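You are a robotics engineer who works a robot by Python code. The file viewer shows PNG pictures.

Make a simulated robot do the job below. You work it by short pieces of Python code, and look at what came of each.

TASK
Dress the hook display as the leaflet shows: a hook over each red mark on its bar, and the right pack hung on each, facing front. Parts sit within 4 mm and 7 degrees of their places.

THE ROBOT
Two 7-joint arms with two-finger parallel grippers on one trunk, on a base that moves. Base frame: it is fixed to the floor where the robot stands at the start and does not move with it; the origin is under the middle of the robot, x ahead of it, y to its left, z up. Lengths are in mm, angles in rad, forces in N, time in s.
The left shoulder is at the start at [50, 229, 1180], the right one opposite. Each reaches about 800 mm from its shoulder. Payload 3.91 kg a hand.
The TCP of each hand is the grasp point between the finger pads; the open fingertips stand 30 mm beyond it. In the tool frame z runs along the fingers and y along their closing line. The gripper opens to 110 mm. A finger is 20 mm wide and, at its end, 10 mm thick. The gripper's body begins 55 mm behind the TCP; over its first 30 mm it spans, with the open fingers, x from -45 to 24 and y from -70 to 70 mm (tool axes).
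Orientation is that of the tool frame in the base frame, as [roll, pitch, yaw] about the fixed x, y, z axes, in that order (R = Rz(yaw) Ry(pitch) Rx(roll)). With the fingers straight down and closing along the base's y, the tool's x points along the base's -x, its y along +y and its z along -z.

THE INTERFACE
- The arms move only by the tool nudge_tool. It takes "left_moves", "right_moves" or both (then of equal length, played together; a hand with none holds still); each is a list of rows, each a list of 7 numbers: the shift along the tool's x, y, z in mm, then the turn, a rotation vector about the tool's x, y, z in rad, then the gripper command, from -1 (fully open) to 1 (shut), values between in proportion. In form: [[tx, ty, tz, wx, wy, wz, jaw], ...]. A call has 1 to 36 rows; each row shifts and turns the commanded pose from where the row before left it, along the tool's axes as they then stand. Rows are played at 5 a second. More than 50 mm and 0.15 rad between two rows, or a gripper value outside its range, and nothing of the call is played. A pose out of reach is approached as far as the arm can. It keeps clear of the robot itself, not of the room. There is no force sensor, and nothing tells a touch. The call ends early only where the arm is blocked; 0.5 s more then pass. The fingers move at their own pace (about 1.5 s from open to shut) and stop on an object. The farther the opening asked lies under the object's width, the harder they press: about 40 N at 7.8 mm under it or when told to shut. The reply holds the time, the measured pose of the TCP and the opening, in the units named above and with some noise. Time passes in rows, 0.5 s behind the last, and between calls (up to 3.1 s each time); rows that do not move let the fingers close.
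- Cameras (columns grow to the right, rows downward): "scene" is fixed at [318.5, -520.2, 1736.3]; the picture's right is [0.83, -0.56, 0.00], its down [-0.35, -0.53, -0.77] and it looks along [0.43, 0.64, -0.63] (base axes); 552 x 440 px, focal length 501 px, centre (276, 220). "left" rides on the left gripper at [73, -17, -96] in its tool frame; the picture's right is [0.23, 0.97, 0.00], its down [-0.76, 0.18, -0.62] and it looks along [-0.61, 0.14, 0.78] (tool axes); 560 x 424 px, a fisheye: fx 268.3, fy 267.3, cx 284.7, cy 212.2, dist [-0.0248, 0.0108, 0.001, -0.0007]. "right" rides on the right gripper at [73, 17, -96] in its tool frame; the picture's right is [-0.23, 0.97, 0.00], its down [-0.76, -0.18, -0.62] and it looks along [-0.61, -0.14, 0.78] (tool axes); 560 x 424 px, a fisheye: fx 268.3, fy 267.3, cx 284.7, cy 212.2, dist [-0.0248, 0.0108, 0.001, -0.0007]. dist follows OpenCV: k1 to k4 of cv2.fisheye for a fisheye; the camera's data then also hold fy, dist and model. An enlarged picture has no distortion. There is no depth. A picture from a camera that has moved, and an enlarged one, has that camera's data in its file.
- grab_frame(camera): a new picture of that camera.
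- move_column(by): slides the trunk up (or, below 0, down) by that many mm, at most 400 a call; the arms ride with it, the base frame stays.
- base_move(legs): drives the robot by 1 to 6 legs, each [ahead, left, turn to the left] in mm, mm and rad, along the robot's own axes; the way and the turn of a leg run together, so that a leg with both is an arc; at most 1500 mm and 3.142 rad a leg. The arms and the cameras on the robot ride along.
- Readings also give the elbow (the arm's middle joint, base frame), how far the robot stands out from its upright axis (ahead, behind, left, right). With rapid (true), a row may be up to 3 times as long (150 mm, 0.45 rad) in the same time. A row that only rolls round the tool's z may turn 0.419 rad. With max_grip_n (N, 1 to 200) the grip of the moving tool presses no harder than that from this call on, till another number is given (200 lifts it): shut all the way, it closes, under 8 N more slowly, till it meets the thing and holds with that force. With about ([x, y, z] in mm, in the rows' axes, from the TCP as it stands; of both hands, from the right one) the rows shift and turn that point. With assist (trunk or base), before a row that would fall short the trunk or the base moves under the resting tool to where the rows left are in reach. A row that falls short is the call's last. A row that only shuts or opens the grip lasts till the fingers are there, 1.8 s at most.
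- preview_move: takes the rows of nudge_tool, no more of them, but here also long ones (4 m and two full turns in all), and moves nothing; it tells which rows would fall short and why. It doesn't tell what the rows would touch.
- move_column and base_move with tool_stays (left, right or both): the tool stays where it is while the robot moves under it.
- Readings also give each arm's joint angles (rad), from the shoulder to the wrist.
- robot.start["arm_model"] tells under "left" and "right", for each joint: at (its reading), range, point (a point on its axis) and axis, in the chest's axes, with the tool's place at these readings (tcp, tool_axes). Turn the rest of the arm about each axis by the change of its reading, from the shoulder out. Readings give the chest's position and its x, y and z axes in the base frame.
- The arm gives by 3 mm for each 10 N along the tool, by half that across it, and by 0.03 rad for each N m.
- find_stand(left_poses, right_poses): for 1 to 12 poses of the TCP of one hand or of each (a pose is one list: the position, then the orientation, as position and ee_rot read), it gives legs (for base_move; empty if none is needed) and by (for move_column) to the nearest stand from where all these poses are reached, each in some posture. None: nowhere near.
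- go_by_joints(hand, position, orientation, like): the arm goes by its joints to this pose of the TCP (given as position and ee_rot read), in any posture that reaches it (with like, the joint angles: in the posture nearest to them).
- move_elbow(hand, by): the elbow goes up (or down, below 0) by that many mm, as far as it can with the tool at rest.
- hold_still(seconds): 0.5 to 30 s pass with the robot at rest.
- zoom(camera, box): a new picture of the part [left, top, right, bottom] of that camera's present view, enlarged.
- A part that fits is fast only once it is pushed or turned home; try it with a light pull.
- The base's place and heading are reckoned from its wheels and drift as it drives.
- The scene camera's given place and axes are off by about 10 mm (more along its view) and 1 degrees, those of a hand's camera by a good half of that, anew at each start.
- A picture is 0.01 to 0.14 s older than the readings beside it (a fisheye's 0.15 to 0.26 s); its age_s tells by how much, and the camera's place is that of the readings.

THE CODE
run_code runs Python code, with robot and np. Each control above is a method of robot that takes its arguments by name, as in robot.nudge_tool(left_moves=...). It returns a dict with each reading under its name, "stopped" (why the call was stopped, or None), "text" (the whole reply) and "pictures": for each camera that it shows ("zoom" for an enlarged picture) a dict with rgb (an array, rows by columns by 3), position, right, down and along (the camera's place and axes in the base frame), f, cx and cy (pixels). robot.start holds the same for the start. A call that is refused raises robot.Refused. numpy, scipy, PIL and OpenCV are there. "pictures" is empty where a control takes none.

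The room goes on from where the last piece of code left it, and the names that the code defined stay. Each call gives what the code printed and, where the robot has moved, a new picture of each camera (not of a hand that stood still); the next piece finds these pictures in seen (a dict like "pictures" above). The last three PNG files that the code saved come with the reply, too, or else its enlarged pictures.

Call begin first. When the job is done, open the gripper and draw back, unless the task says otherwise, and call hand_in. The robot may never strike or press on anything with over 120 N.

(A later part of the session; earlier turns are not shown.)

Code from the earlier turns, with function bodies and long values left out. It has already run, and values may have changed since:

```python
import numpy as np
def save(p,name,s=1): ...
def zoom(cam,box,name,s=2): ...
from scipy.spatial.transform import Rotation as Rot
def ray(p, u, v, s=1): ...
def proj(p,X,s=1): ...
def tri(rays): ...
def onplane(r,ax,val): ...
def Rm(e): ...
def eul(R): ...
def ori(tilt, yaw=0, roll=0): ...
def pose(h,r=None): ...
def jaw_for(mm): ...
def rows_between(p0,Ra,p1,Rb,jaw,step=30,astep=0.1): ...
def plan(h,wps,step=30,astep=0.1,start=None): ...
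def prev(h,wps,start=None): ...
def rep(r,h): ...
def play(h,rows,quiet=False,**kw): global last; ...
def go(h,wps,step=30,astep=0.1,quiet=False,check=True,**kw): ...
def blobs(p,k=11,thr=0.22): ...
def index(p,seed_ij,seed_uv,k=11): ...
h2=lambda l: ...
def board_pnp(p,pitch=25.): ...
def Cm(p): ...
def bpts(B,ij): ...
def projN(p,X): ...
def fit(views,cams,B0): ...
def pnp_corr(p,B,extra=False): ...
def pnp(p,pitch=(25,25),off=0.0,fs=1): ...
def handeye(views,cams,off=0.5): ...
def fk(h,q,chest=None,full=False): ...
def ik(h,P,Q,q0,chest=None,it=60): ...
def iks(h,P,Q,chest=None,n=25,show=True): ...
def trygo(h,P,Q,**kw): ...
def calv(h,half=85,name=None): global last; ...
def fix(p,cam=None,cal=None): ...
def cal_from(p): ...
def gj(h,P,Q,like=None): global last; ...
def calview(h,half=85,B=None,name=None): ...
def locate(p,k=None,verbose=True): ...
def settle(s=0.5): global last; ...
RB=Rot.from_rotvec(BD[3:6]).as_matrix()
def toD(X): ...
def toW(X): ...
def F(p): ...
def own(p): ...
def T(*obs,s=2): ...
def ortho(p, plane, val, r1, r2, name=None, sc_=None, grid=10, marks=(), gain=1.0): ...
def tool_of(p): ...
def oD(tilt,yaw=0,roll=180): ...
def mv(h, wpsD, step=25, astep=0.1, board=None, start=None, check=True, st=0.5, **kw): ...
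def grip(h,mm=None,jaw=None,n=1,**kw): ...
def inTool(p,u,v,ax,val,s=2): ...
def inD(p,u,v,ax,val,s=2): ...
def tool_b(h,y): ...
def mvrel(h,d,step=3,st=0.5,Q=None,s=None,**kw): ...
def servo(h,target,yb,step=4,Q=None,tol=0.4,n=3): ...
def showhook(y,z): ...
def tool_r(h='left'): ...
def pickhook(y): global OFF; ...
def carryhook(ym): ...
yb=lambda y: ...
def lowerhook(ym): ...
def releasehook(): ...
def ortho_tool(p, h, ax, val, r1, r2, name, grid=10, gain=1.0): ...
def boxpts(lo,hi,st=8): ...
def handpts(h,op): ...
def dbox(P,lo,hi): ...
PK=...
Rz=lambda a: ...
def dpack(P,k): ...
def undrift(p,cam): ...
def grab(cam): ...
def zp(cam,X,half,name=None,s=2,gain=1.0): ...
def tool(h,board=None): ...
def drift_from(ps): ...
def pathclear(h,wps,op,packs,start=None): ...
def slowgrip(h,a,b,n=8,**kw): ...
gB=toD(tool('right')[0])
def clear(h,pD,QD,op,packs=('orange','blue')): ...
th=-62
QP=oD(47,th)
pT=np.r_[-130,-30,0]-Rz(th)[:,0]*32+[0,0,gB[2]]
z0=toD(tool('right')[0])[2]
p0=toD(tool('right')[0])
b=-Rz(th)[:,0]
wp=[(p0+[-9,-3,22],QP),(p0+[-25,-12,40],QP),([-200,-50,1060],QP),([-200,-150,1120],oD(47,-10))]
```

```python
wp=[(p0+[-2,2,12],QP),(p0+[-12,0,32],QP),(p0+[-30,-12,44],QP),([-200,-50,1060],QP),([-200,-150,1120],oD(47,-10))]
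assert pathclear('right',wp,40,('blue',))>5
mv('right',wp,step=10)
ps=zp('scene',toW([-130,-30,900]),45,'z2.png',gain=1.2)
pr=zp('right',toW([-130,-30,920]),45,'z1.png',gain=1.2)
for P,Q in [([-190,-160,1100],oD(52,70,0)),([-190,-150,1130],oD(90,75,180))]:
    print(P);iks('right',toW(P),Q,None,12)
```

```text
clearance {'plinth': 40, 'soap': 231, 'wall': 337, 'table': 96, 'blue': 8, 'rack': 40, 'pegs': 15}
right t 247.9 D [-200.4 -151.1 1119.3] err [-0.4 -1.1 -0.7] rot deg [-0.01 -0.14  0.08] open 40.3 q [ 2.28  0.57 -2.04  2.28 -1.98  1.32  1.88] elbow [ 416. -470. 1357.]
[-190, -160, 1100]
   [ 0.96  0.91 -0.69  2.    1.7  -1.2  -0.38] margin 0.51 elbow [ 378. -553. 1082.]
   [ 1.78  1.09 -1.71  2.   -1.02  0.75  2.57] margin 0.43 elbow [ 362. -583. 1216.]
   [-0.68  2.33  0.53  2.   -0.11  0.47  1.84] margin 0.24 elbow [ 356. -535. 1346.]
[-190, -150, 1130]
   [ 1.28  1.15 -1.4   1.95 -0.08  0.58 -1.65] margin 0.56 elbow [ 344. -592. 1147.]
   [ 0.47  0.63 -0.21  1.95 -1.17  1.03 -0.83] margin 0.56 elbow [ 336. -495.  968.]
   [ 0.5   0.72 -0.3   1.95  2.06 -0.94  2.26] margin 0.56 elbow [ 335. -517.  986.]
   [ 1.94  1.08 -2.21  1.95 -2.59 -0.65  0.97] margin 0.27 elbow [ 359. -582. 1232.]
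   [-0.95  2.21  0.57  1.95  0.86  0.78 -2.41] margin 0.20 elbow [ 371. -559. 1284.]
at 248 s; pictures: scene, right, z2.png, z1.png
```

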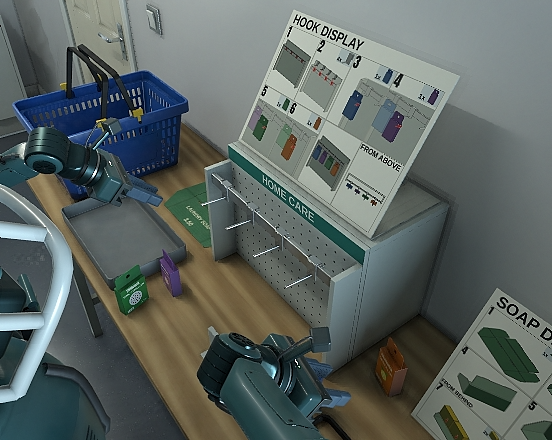

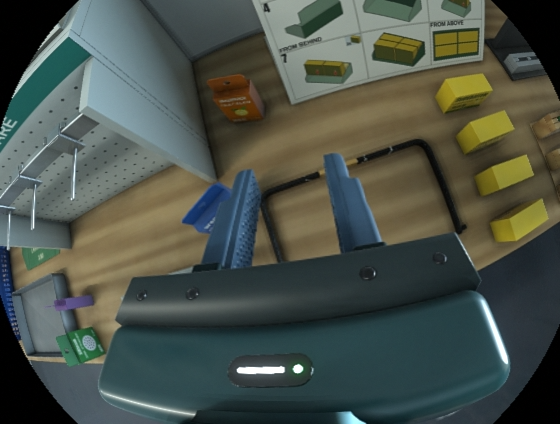

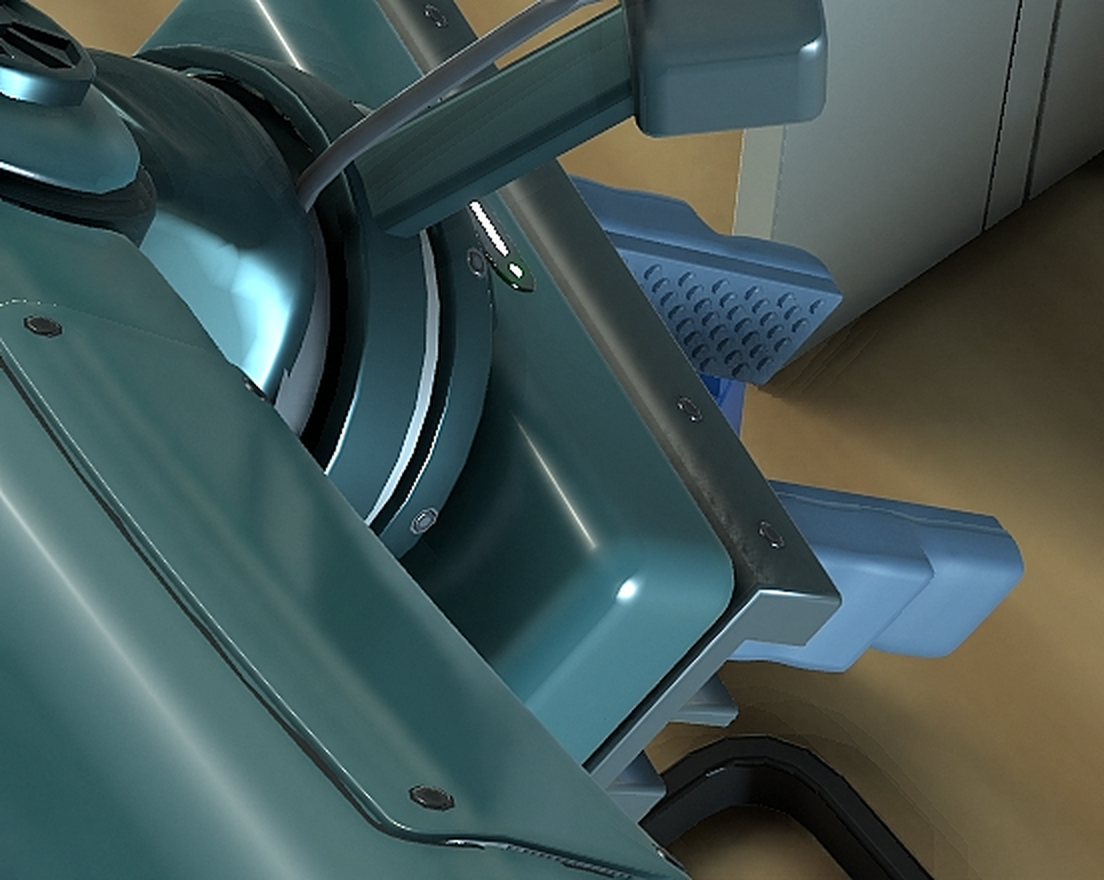

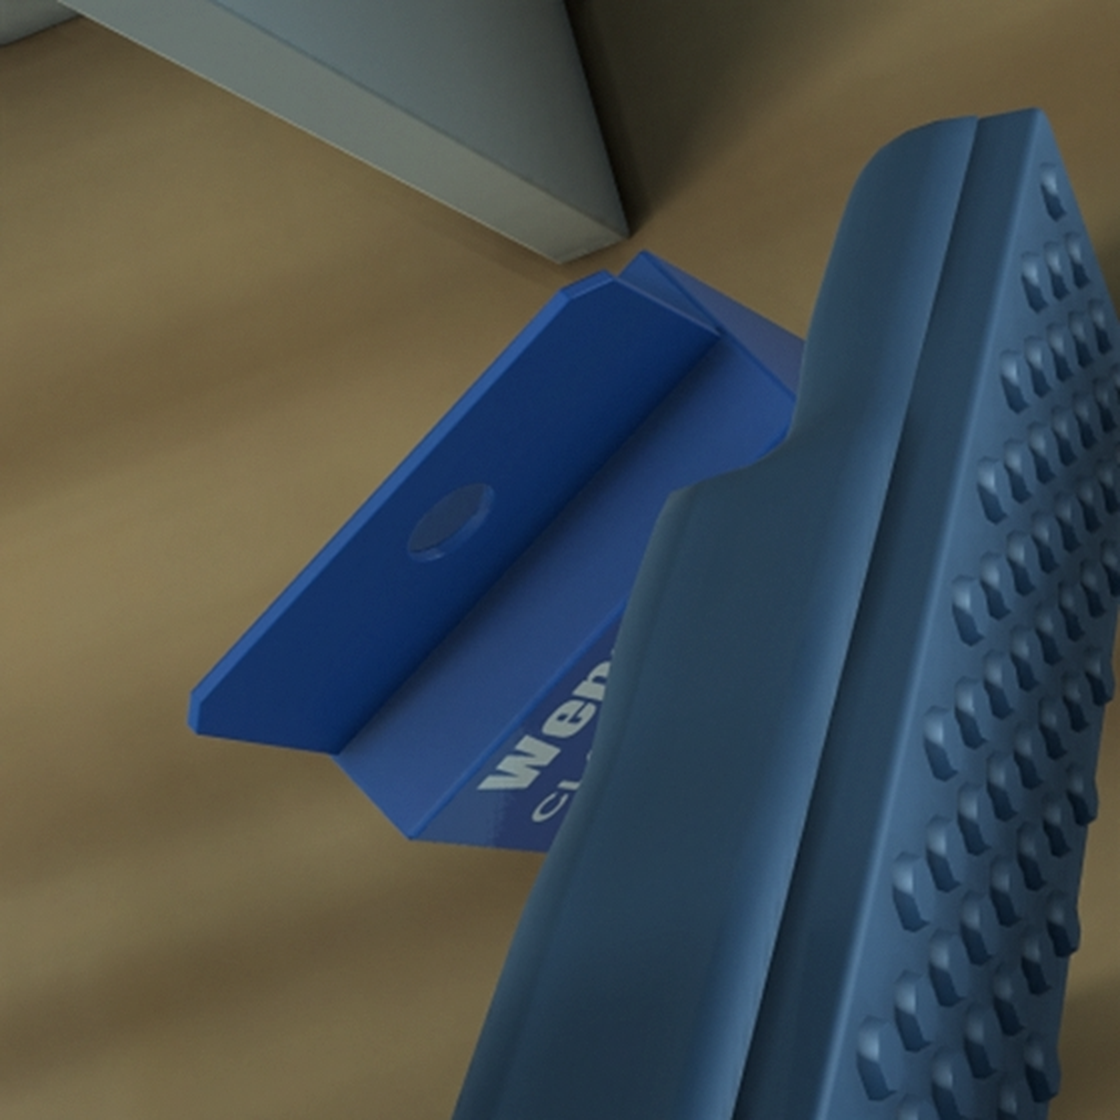

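```python
grip('right',110)
mv('right',[([-190,-290,1120],oD(52,68,0))])
grip('left',88)
TIL=42
def grasp_pose(k,til=None,zt=None,fwd=9):
    o=PK[k];til=TIL if til is None else til;Q=ori(til,o['yaw'],180)
    tip=np.r_[o['c'],0]+Rz(o['yaw'])[:,0]*fwd+[0,0,850+o['h']-36 if zt is None else zt]
    return tip-Q[:,2]*30,RB@Q
pG,QG=grasp_pose('blue');print(pG,clear('left',pG,RB.T@QG,88,('blue',)))
pre=pG+Rz(28)[:,0]*-45+[0,0,75]
wp=[([-250,150,1130],oD(45,10)),(pre+[-15,10,40],QG),(pre,QG)]
assert pathclear('left',wp,88,('blue',))>10
mv('left',wp)
pl=zp('left',toW([-130,-29,930]),75,'z1.png',gain=1.3)
ps=zp('scene',toW([-130,-30,910]),45,'z2.png',gain=1.2)
pr=zp('right',toW([-130,-30,920]),45,'z3.png',gain=1.2)
```

```text
right opening 109.7 None
right t 254.8 D [-188.1 -287.  1120. ] err [1.9 3.  0. ] rot deg [-0.07 -0.06 -0.22] open 109.7 q [ 1.98  1.32 -1.88  1.83 -0.77  1.    2.21] elbow [ 297. -614. 1218.]
left opening 88.0 None
[-139.48  -34.2   926.59] {'plinth': 48, 'soap': 163, 'wall': 322, 'table': 48, 'blue': 11, 'rack': 15, 'pegs': 57}
clearance {'plinth': 91, 'soap': 211, 'wall': 362, 'table': 123, 'blue': 33, 'rack': 39, 'pegs': 69}
PREVIEW left hand would fall short: row 1, 2, 3 (row 1: joint 4 at its end (1 is at the shoulder); short by 20.0 mm and 0.035 rad; another posture of the arm reaches the last pose; with assist the robot looks for a place from which the rows are in reach)
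Traceback (most recent call last):
  File "code61", line 13, in <module>
    mv('left',wp)
    ~~^^^^^^^^^^^
  File "code26", line 28, in mv
    print('PREVIEW',t);raise RuntimeError('not in reach')
                       ^^^^^^^^^^^^^^^^^^^^^^^^^^^^^^^^^^
RuntimeError: not in reach
at 256 s; pictures: scene, right, left
```

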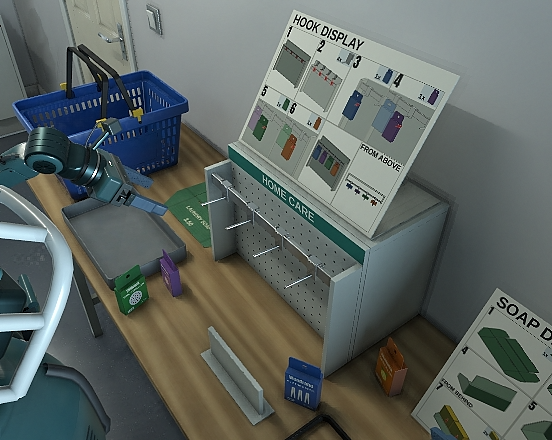

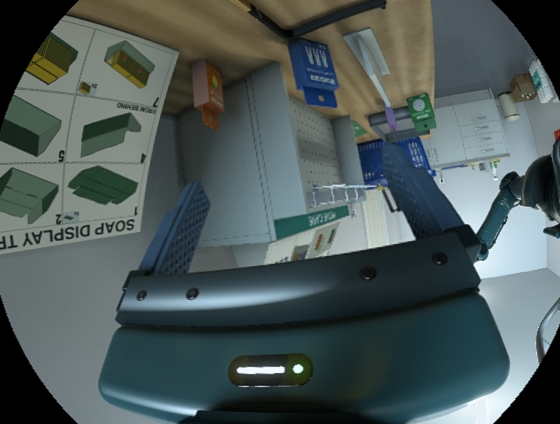

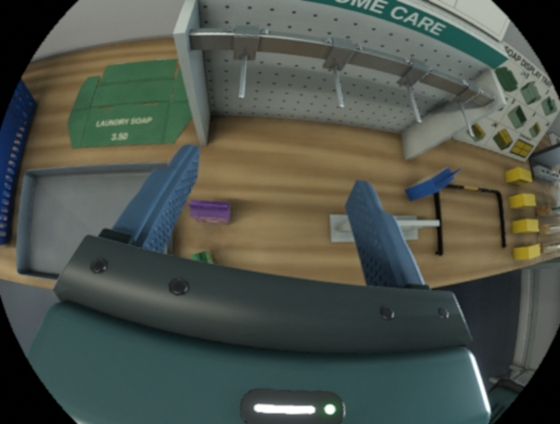

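```python
wp=[([-185,230,1190],oD(40,-5)),([-185,60,1160],oD(40,10)),(pre+[-15,10,50],QG),(pre,QG)]
assert pathclear('left',wp,88,('blue',))>10
mv('left',wp)
pl=zp('left',toW([-130,-29,930]),75,'z1.png',gain=1.3)
ps=zp('scene',toW([-130,-30,910]),45,'z2.png',gain=1.2)
pr=zp('right',toW([-130,-30,920]),45,'z3.png',gain=1.2)
```

```text
clearance {'plinth': 82, 'soap': 211, 'wall': 362, 'table': 123, 'blue': 33, 'rack': 39, 'pegs': 59}
left t 261.5 D [-179.   -56.6 1000.1] err [ 0.2 -1.2 -1.5] rot deg [0.26 0.04 0.04] open 88.0 q [ 1.86 -0.09 -1.98  1.67  1.26 -1.6  -0.84] elbow [ 500.   95. 1266.]
at 261 s; pictures: scene, left, z1.png, z2.png, z3.png
```

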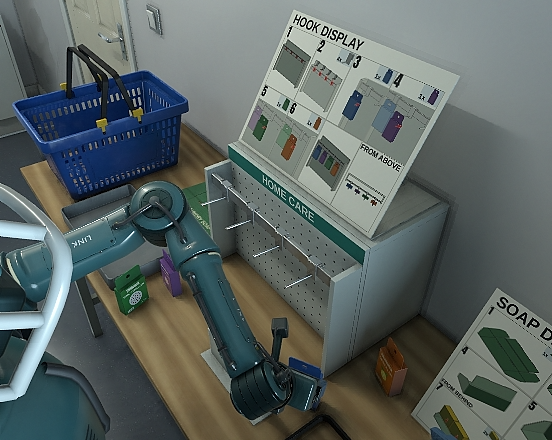

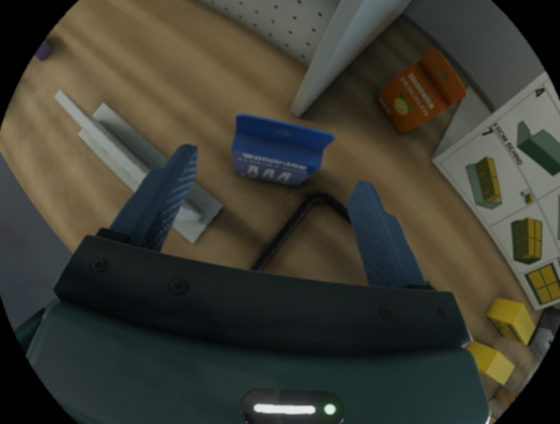

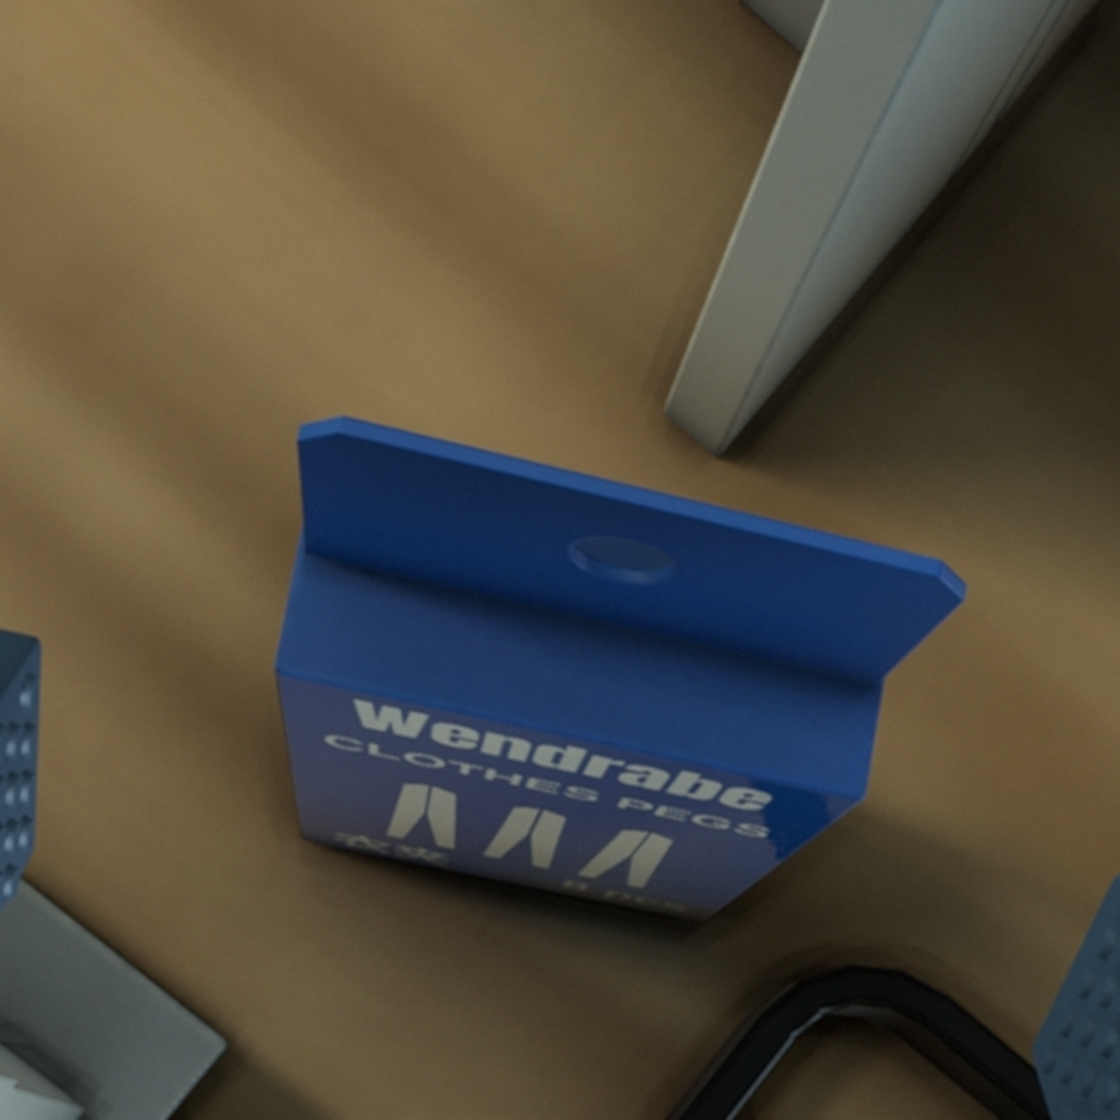

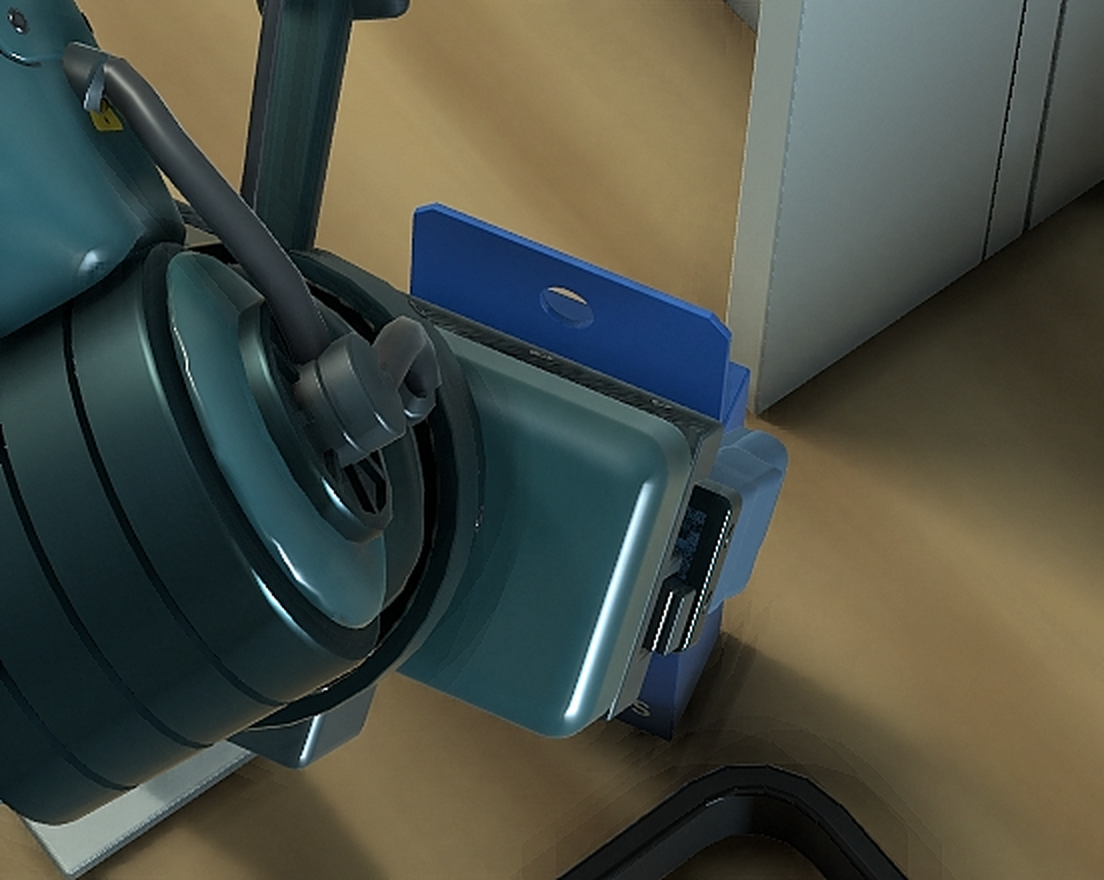

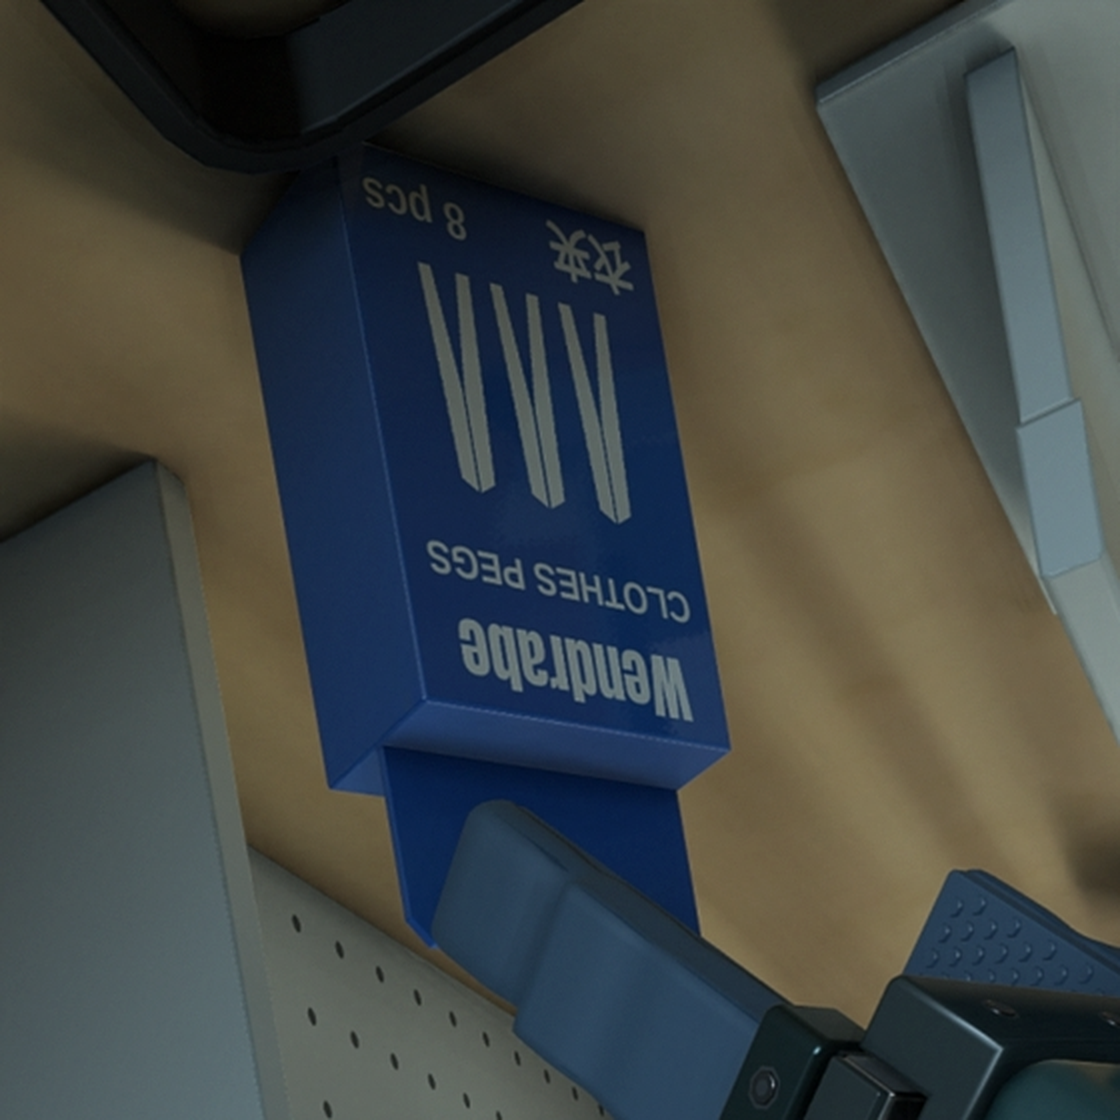

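```python
def setpack(k,p,uvL,uvR):
    o=PK[k];A=inD(p,*uvL,2,850+o['h']);B_=inD(p,*uvR,2,850+o['h']);w=A-B_
    yaw=np.degrees(np.arctan2(-w[0],w[1]));c_=(A+B_)/2+Rz(yaw)[:,0]*o['t']/2
    print(k,'width',np.linalg.norm(w),'yaw',yaw,'centre',c_,'was',o['c'],o['yaw']);o['c']=c_[:2];o['yaw']=yaw
setpack('blue',pl,(277,671),(864,798))
print(T((pl,277,671),(pr,730,750)),T((pl,864,798),(pr,426,699)),'hole',T((pl,623,559),(ps,567,307)))
pG,QG=grasp_pose('blue');zt=(RB.T@QG)[:,2]
wp=[(pG-zt*35+[0,0,8],QG),(pG,QG)]
assert pathclear('left',wp,88,('blue',))>6
mv('left',wp[:1],step=12);mv('left',wp[1:],step=8)
pl=zp('left',toW([-130,-29,935]),120,'z1.png',gain=1.3)
pr=zp('right',toW([-140,-30,930]),55,'z3.png',gain=1.2)
```

```text
blue width 64.80975875514945 yaw 28.310990033393814 centre [-130.8   -31.66  940.3 ] was [-129.7, -29] 28
(array([-156.79,   -9.89,  941.1 ]), [1.41, 1.41]) (array([-126.2 ,  -66.78,  940.74]), [1.21, 1.21]) hole (array([-131.94,  -31.94,  960.48]), [0.09, 0.09])
clearance {'plinth': 51, 'soap': 162, 'wall': 323, 'table': 48, 'blue': 11, 'rack': 15, 'pegs': 60}
left t 263.1 D [-163.3  -48.4  960. ] err [-2.2 -0.4 -0.6] rot deg [-0.09 -0.24 -0.33] open 88.0 q [ 1.8  -0.07 -2.03  1.63  1.2  -1.55 -0.84] elbow [ 506.  101. 1238.]
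left t 265.2 D [-139.4  -36.1  927.3] err [1.1 0.8 0.7] rot deg [-0.07 -0.17  0.24] open 88.0 q [ 1.72 -0.07 -2.1   1.55  1.13 -1.47 -0.86] elbow [ 507.  102. 1218.]
at 265 s; pictures: scene, left, z1.png, z3.png
```

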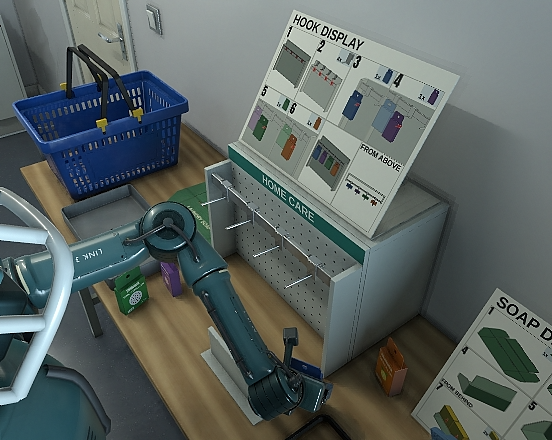

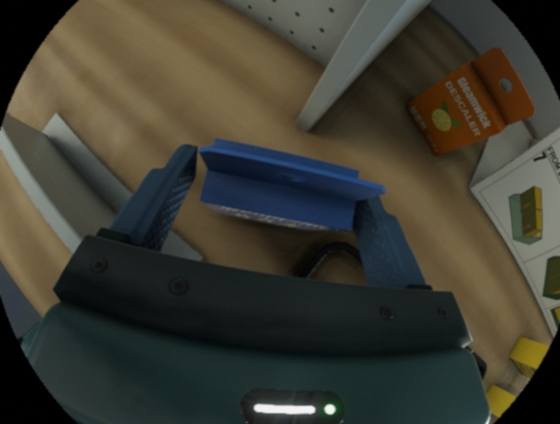

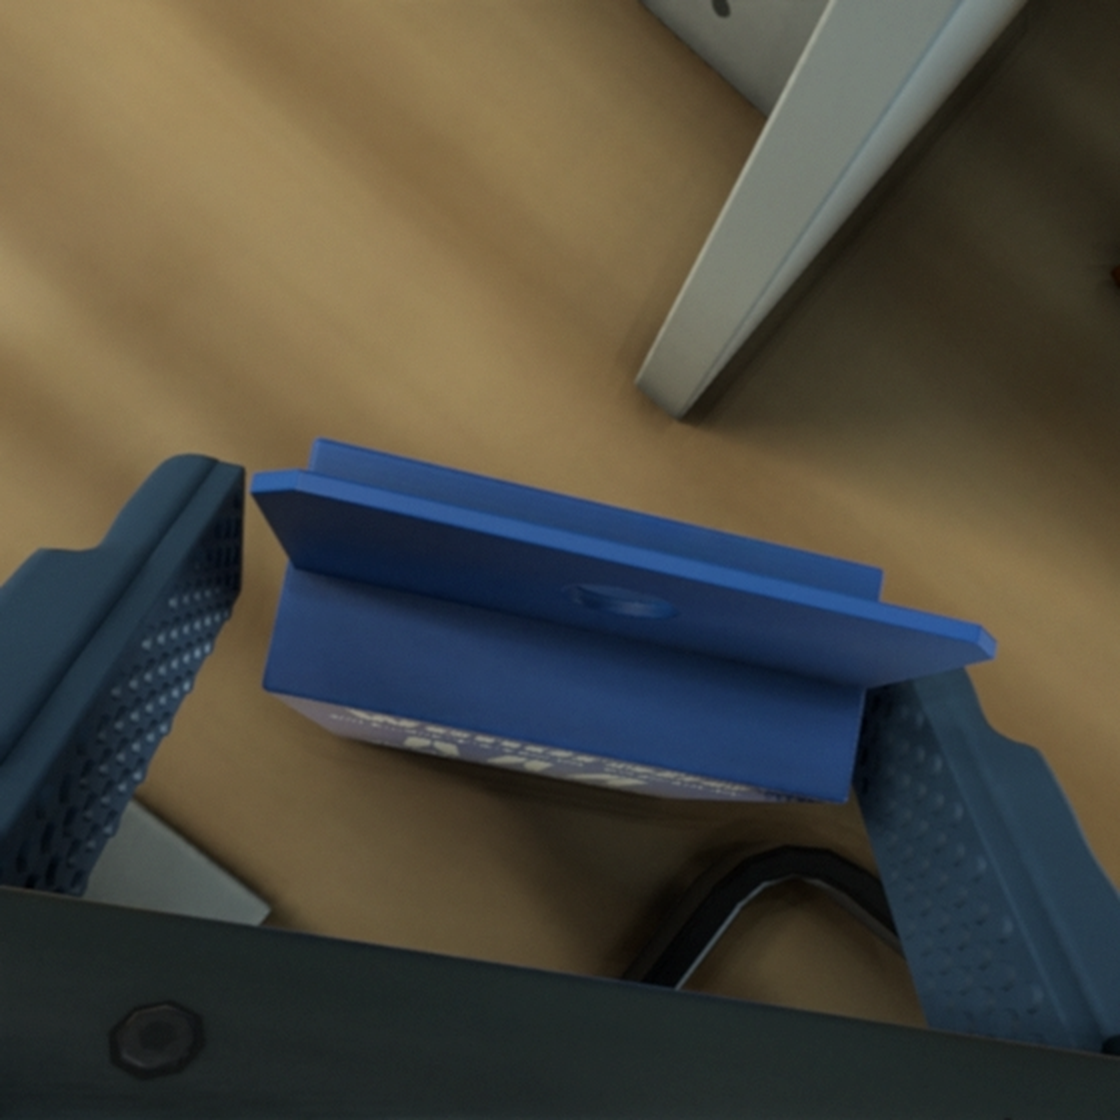

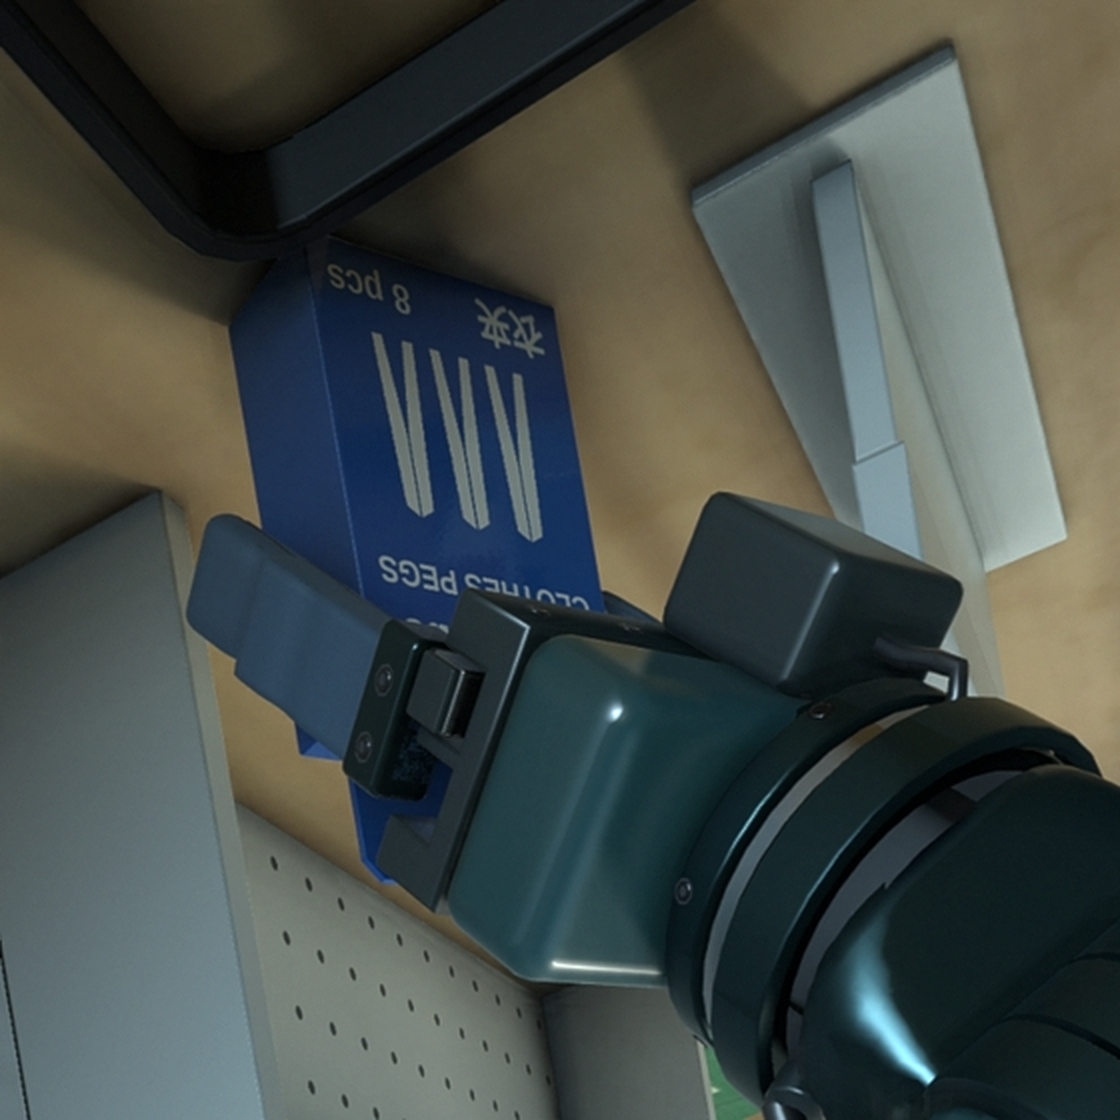

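```python
t,R=tool_of(pl)
cs=[inD(pl,u_,v_,2,940.3) for u_,v_ in [(264,688),(847,802),(882,569),(317,438)]]
print(np.array(cs),'centre in tool',R.T@(toW(np.mean(cs,0))-t))
slowgrip('left',88,58,8,max_grip_n=22);grip('left',jaw=1.0,n=2);settle()
g=toD(tool('left')[0]);print(g)
mvrel('left',[0,0,20],step=5,st=0)
wp=[(g+[-25,-12,60],QG),([-200,-20,1040],oD(TIL,15)),([-190,120,1045],oD(TIL))]
pathclear('left',wp,66,())
mv('left',wp,step=20)
pl=zp('left',tool('left')[0]+[12,0,20],120,'z1.png',gain=1.3)
```

```text
[[-158.33   -9.6   940.3 ]
 [-127.7   -66.71  940.3 ]
 [-103.85  -53.56  940.3 ]
 [-134.46    3.27  940.3 ]] centre in tool [15.73  0.09 -3.34]
left opening 64.4 None
left opening 64.3 None
[-138.74  -37.11  927.09]
clearance {'plinth': 46, 'soap': 179, 'wall': 327, 'table': 67, 'rack': 32, 'pegs': 55}
left t 273.4 D [-189.1  120.5 1044. ] err [ 0.9  0.5 -1. ] rot deg [-0.31 -0.19  0.35] open 64.3 q [ 2.11  0.72 -2.11  2.35  0.98 -1.26 -1.32] elbow [ 416.  327. 1297.]
at 273 s; pictures: scene, left, z1.png
```

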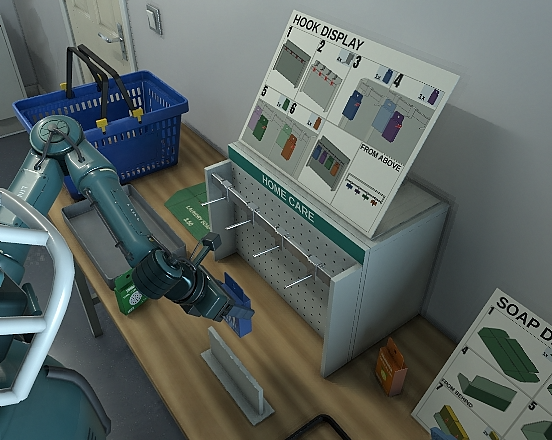

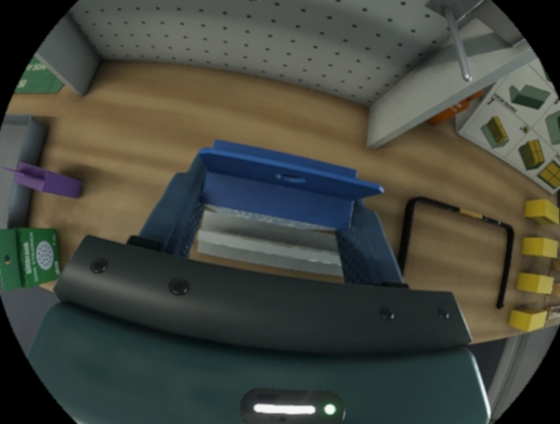

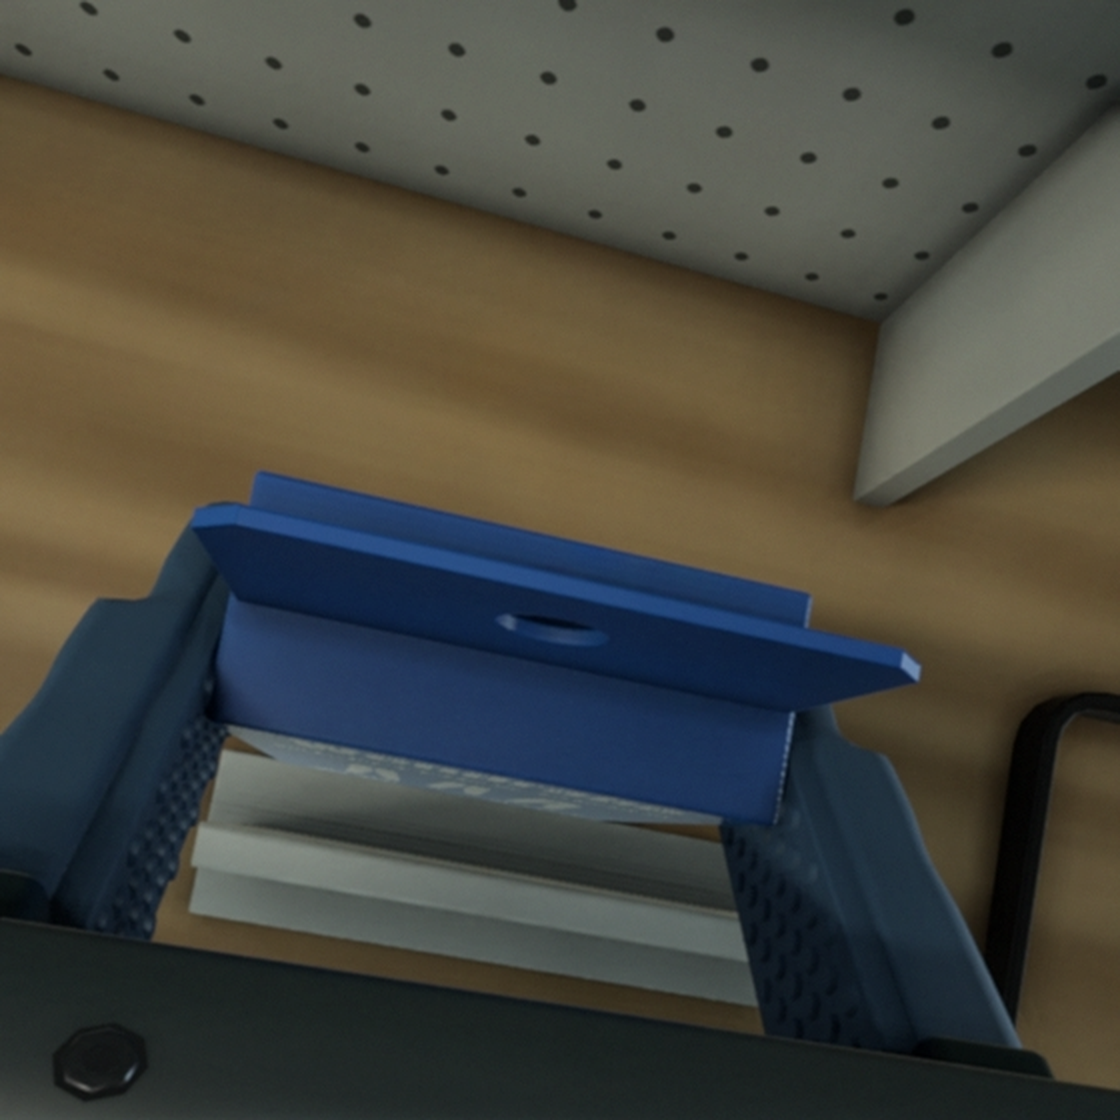

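```python
QHANG=oD(TIL)
wp=[([-175,340,1062],QHANG),([-150,349.5,1062],QHANG)]
pathclear('left',wp,66,())
mv('left',wp,step=20)
mv('right',[([-185,-90,1120],oD(52,80,0))])
def showpack(h,y,x=-130,other='right',zc=1090):
    pb=zp(h,toW([0,yb(y),1010]),110);own(pb);t,R=tool_of(pb);print('tool D',toD(t),'rot',np.degrees(Rot.from_matrix(R@QHANG.T).as_rotvec()))
    pl=zp(h,toW([x+15,y,zc]),90,'z1.png',gain=1.3);pl['own']=pb['own']
    ps=zp('scene',toW([x+10,y,zc]),28,'z2.png',gain=1.3)
    pr2=zp(other,toW([0,200,980]),45);own(pr2)
    pr=zp(other,toW([x+10,y,zc-10]),35);pr['own']=pr2['own'];ortho(pr,'y',y,(-175,-45),(1020,1135),'z3.png',grid=10,gain=1.3)
    return pl,ps,pr,toD(t)
pl,ps,pr,tD=showpack('left',349.5,-140)
```

```text
clearance {'plinth': 122, 'soap': 354, 'wall': 354, 'table': 165, 'rack': 84, 'pegs': 41}
left t 277.2 D [-150.8  349.3 1063.2] err [-0.8 -0.2  1.2] rot deg [-0.07  0.19 -0.25] open 64.3 q [ 2.16  1.52 -2.08  2.15  1.14 -1.07 -2.34] elbow [ 237.  449. 1187.]
right t 279.7 D [-188.4  -92.8 1120. ] err [-3.4 -2.8  0. ] rot deg [-0.02  0.3   0.2 ] open 109.7 q [ 1.94  0.85 -1.85  1.89 -0.78  0.73  2.41] elbow [ 408. -538. 1252.]
  view left n 98 res 0.10 shift mm [1.49 1.3 ] cal diff [-1.14 -0.75 -0.68 -0.   -0.   -0.  ]
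tool D [-150.41  350.66 1063.69] rot [-0.01  0.25 -0.19]
  view right n 87 res 0.04 shift mm [-2.05  1.31] cal diff [ 0.68 -0.42  0.58  0.    0.    0.  ]
at 280 s; pictures: scene, right, left, z1.png, z2.png, z3.png
```

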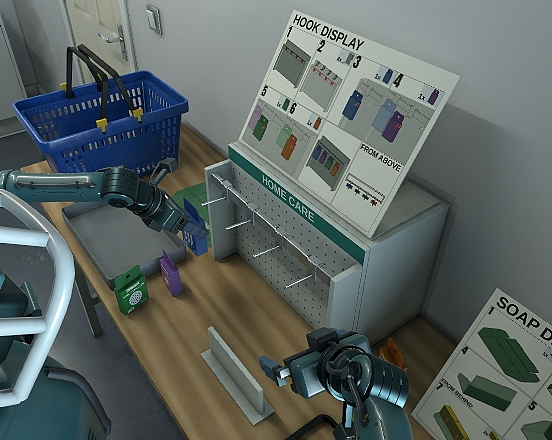

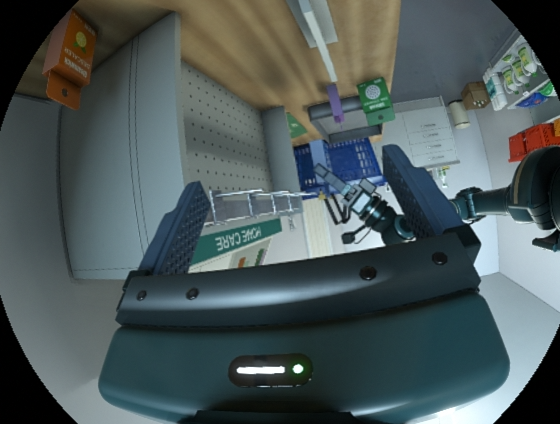

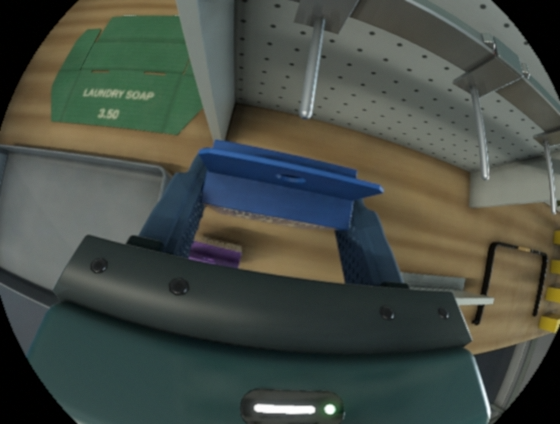

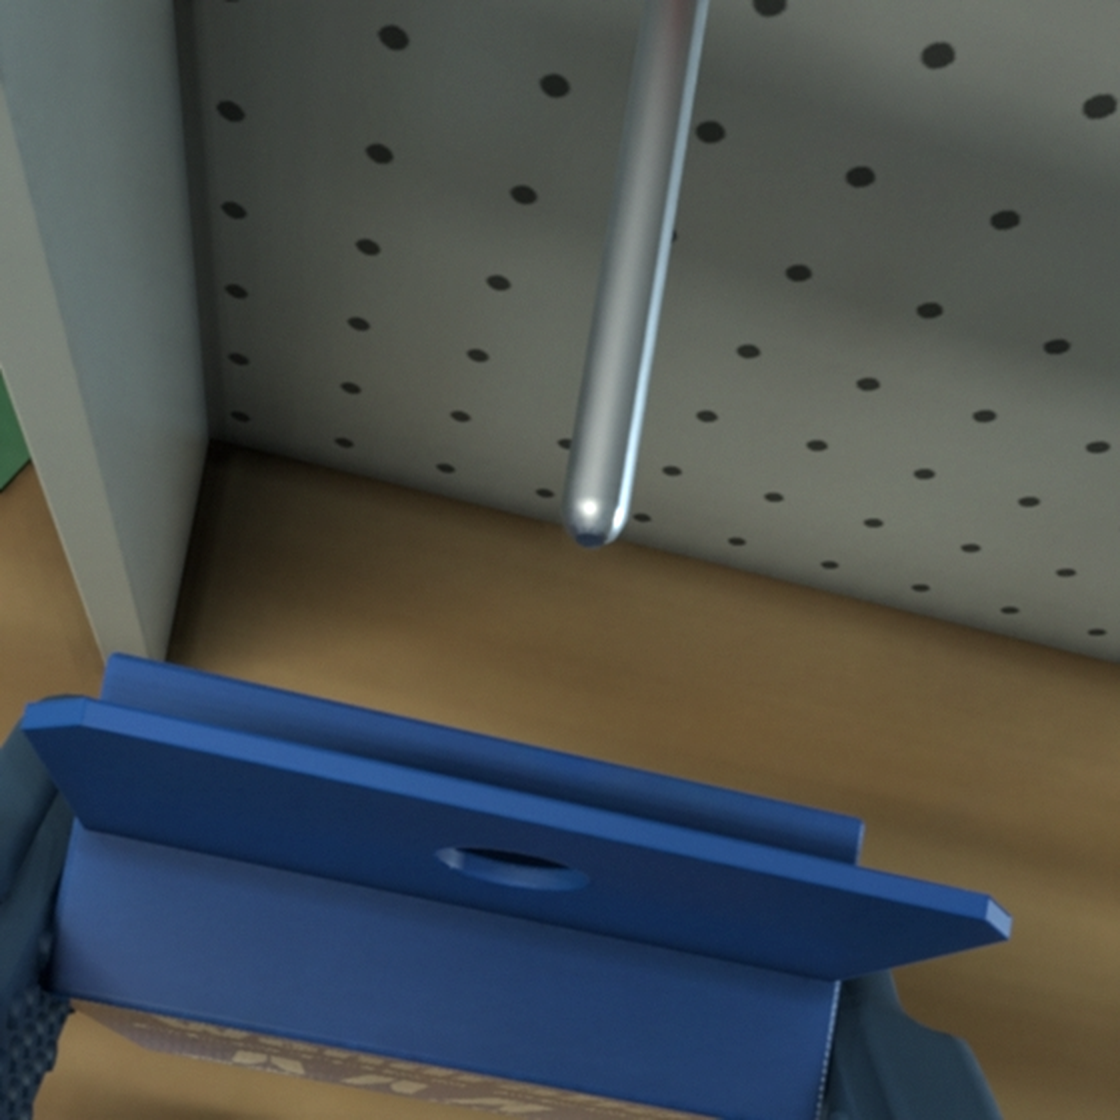

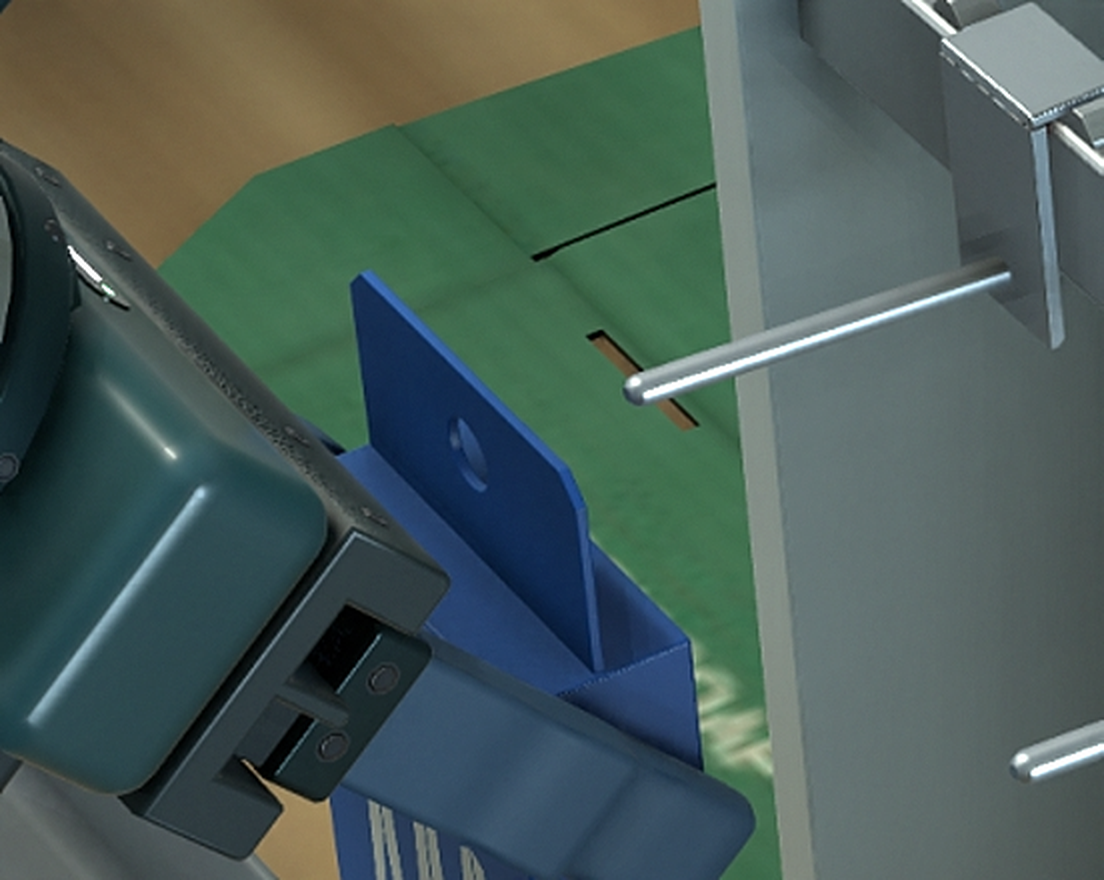

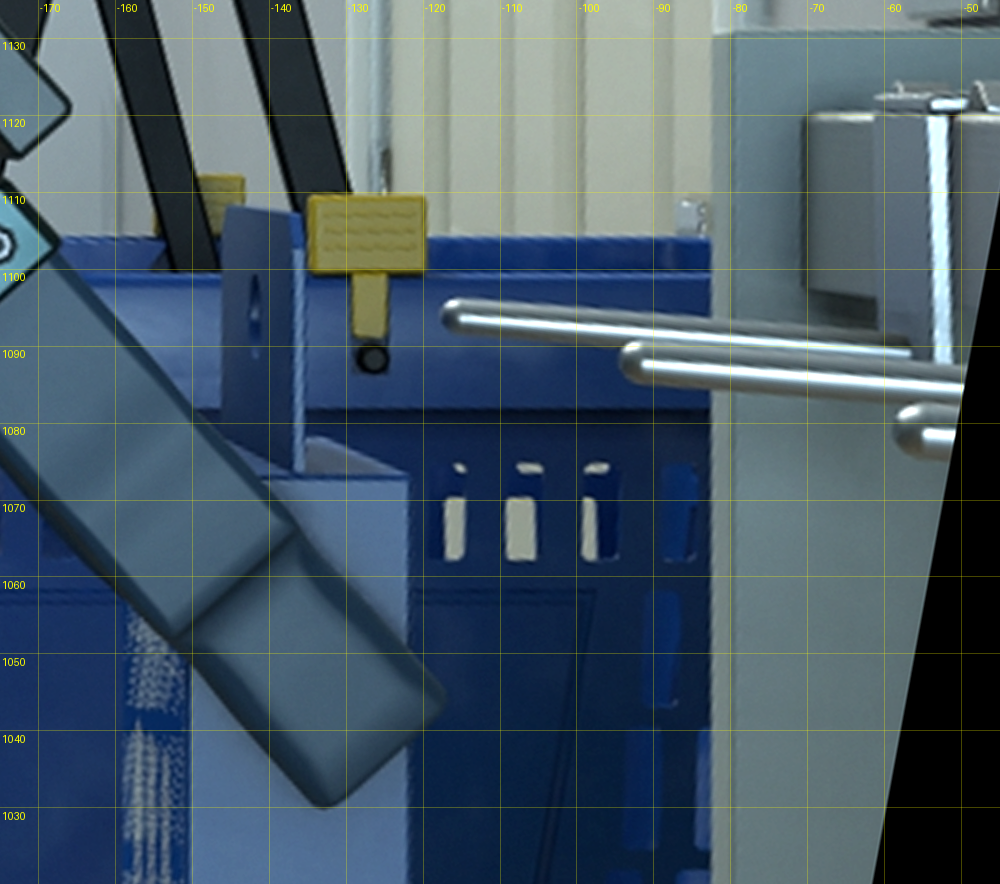

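```python
hole,r1=T((pl,513,867),(ps,468,454));tip,r2=T((pl,597,515),(ps,638,390))
print('hole',hole,r1,'tip',tip,r2,'root',inD(ps,1000,272,0,-57.5),'dir',inD(pl,677,0,2,1090.8))
HO=hole+[1,0,0]-tD;HO[2]=(HO[2]+1094.1-tD[2])/2;print('offset',HO)
def tool_b(h,y):
    p=zp(h,toW([0,y,1010]),110);own(p);t,R=tool_of(p);print('  toolD',toD(t).round(2));return t,R
servo('left',np.array([-122,tip[1],1094.2])-HO,yb(350),step=5,Q=QHANG,n=2)
pl,ps,pr,tD=showpack('left',349.5,-122)
```

```text
hole [-141.57  351.   1093.86] [0.11, 0.11] tip [-115.92  349.52 1094.31] [0.09, 0.09] root [ -57.5   350.18 1088.81] dir [ -73.58  349.69 1090.8 ]
offset [ 9.84  0.35 30.28]
  view left n 98 res 0.09 shift mm [1.45 1.31] cal diff [-1.13 -0.74 -0.69 -0.   -0.   -0.  ]
  toolD [-150.43  350.65 1063.71]
  view left n 91 res 0.09 shift mm [ 0.96 -0.44] cal diff [-1.7   0.69 -1.26 -0.    0.   -0.  ]
  toolD [-132.25  348.75 1063.76]
  view left n 89 res 0.08 shift mm [ 1.01 -1.03] cal diff [-1.54  1.28 -0.37  0.   -0.    0.  ]
  toolD [-131.54  349.59 1063.69]
  view left n 90 res 0.08 shift mm [ 1.02 -1.05] cal diff [-1.55  1.31 -0.38  0.   -0.    0.  ]
tool D [-131.56  349.59 1063.7 ] rot [-0.3  -0.16 -0.19]
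  view right n 87 res 0.05 shift mm [-1.63  0.94] cal diff [ 0.71 -0.44  0.32  0.    0.    0.  ]
at 282 s; pictures: scene, left, z1.png, z2.png, z3.png
```

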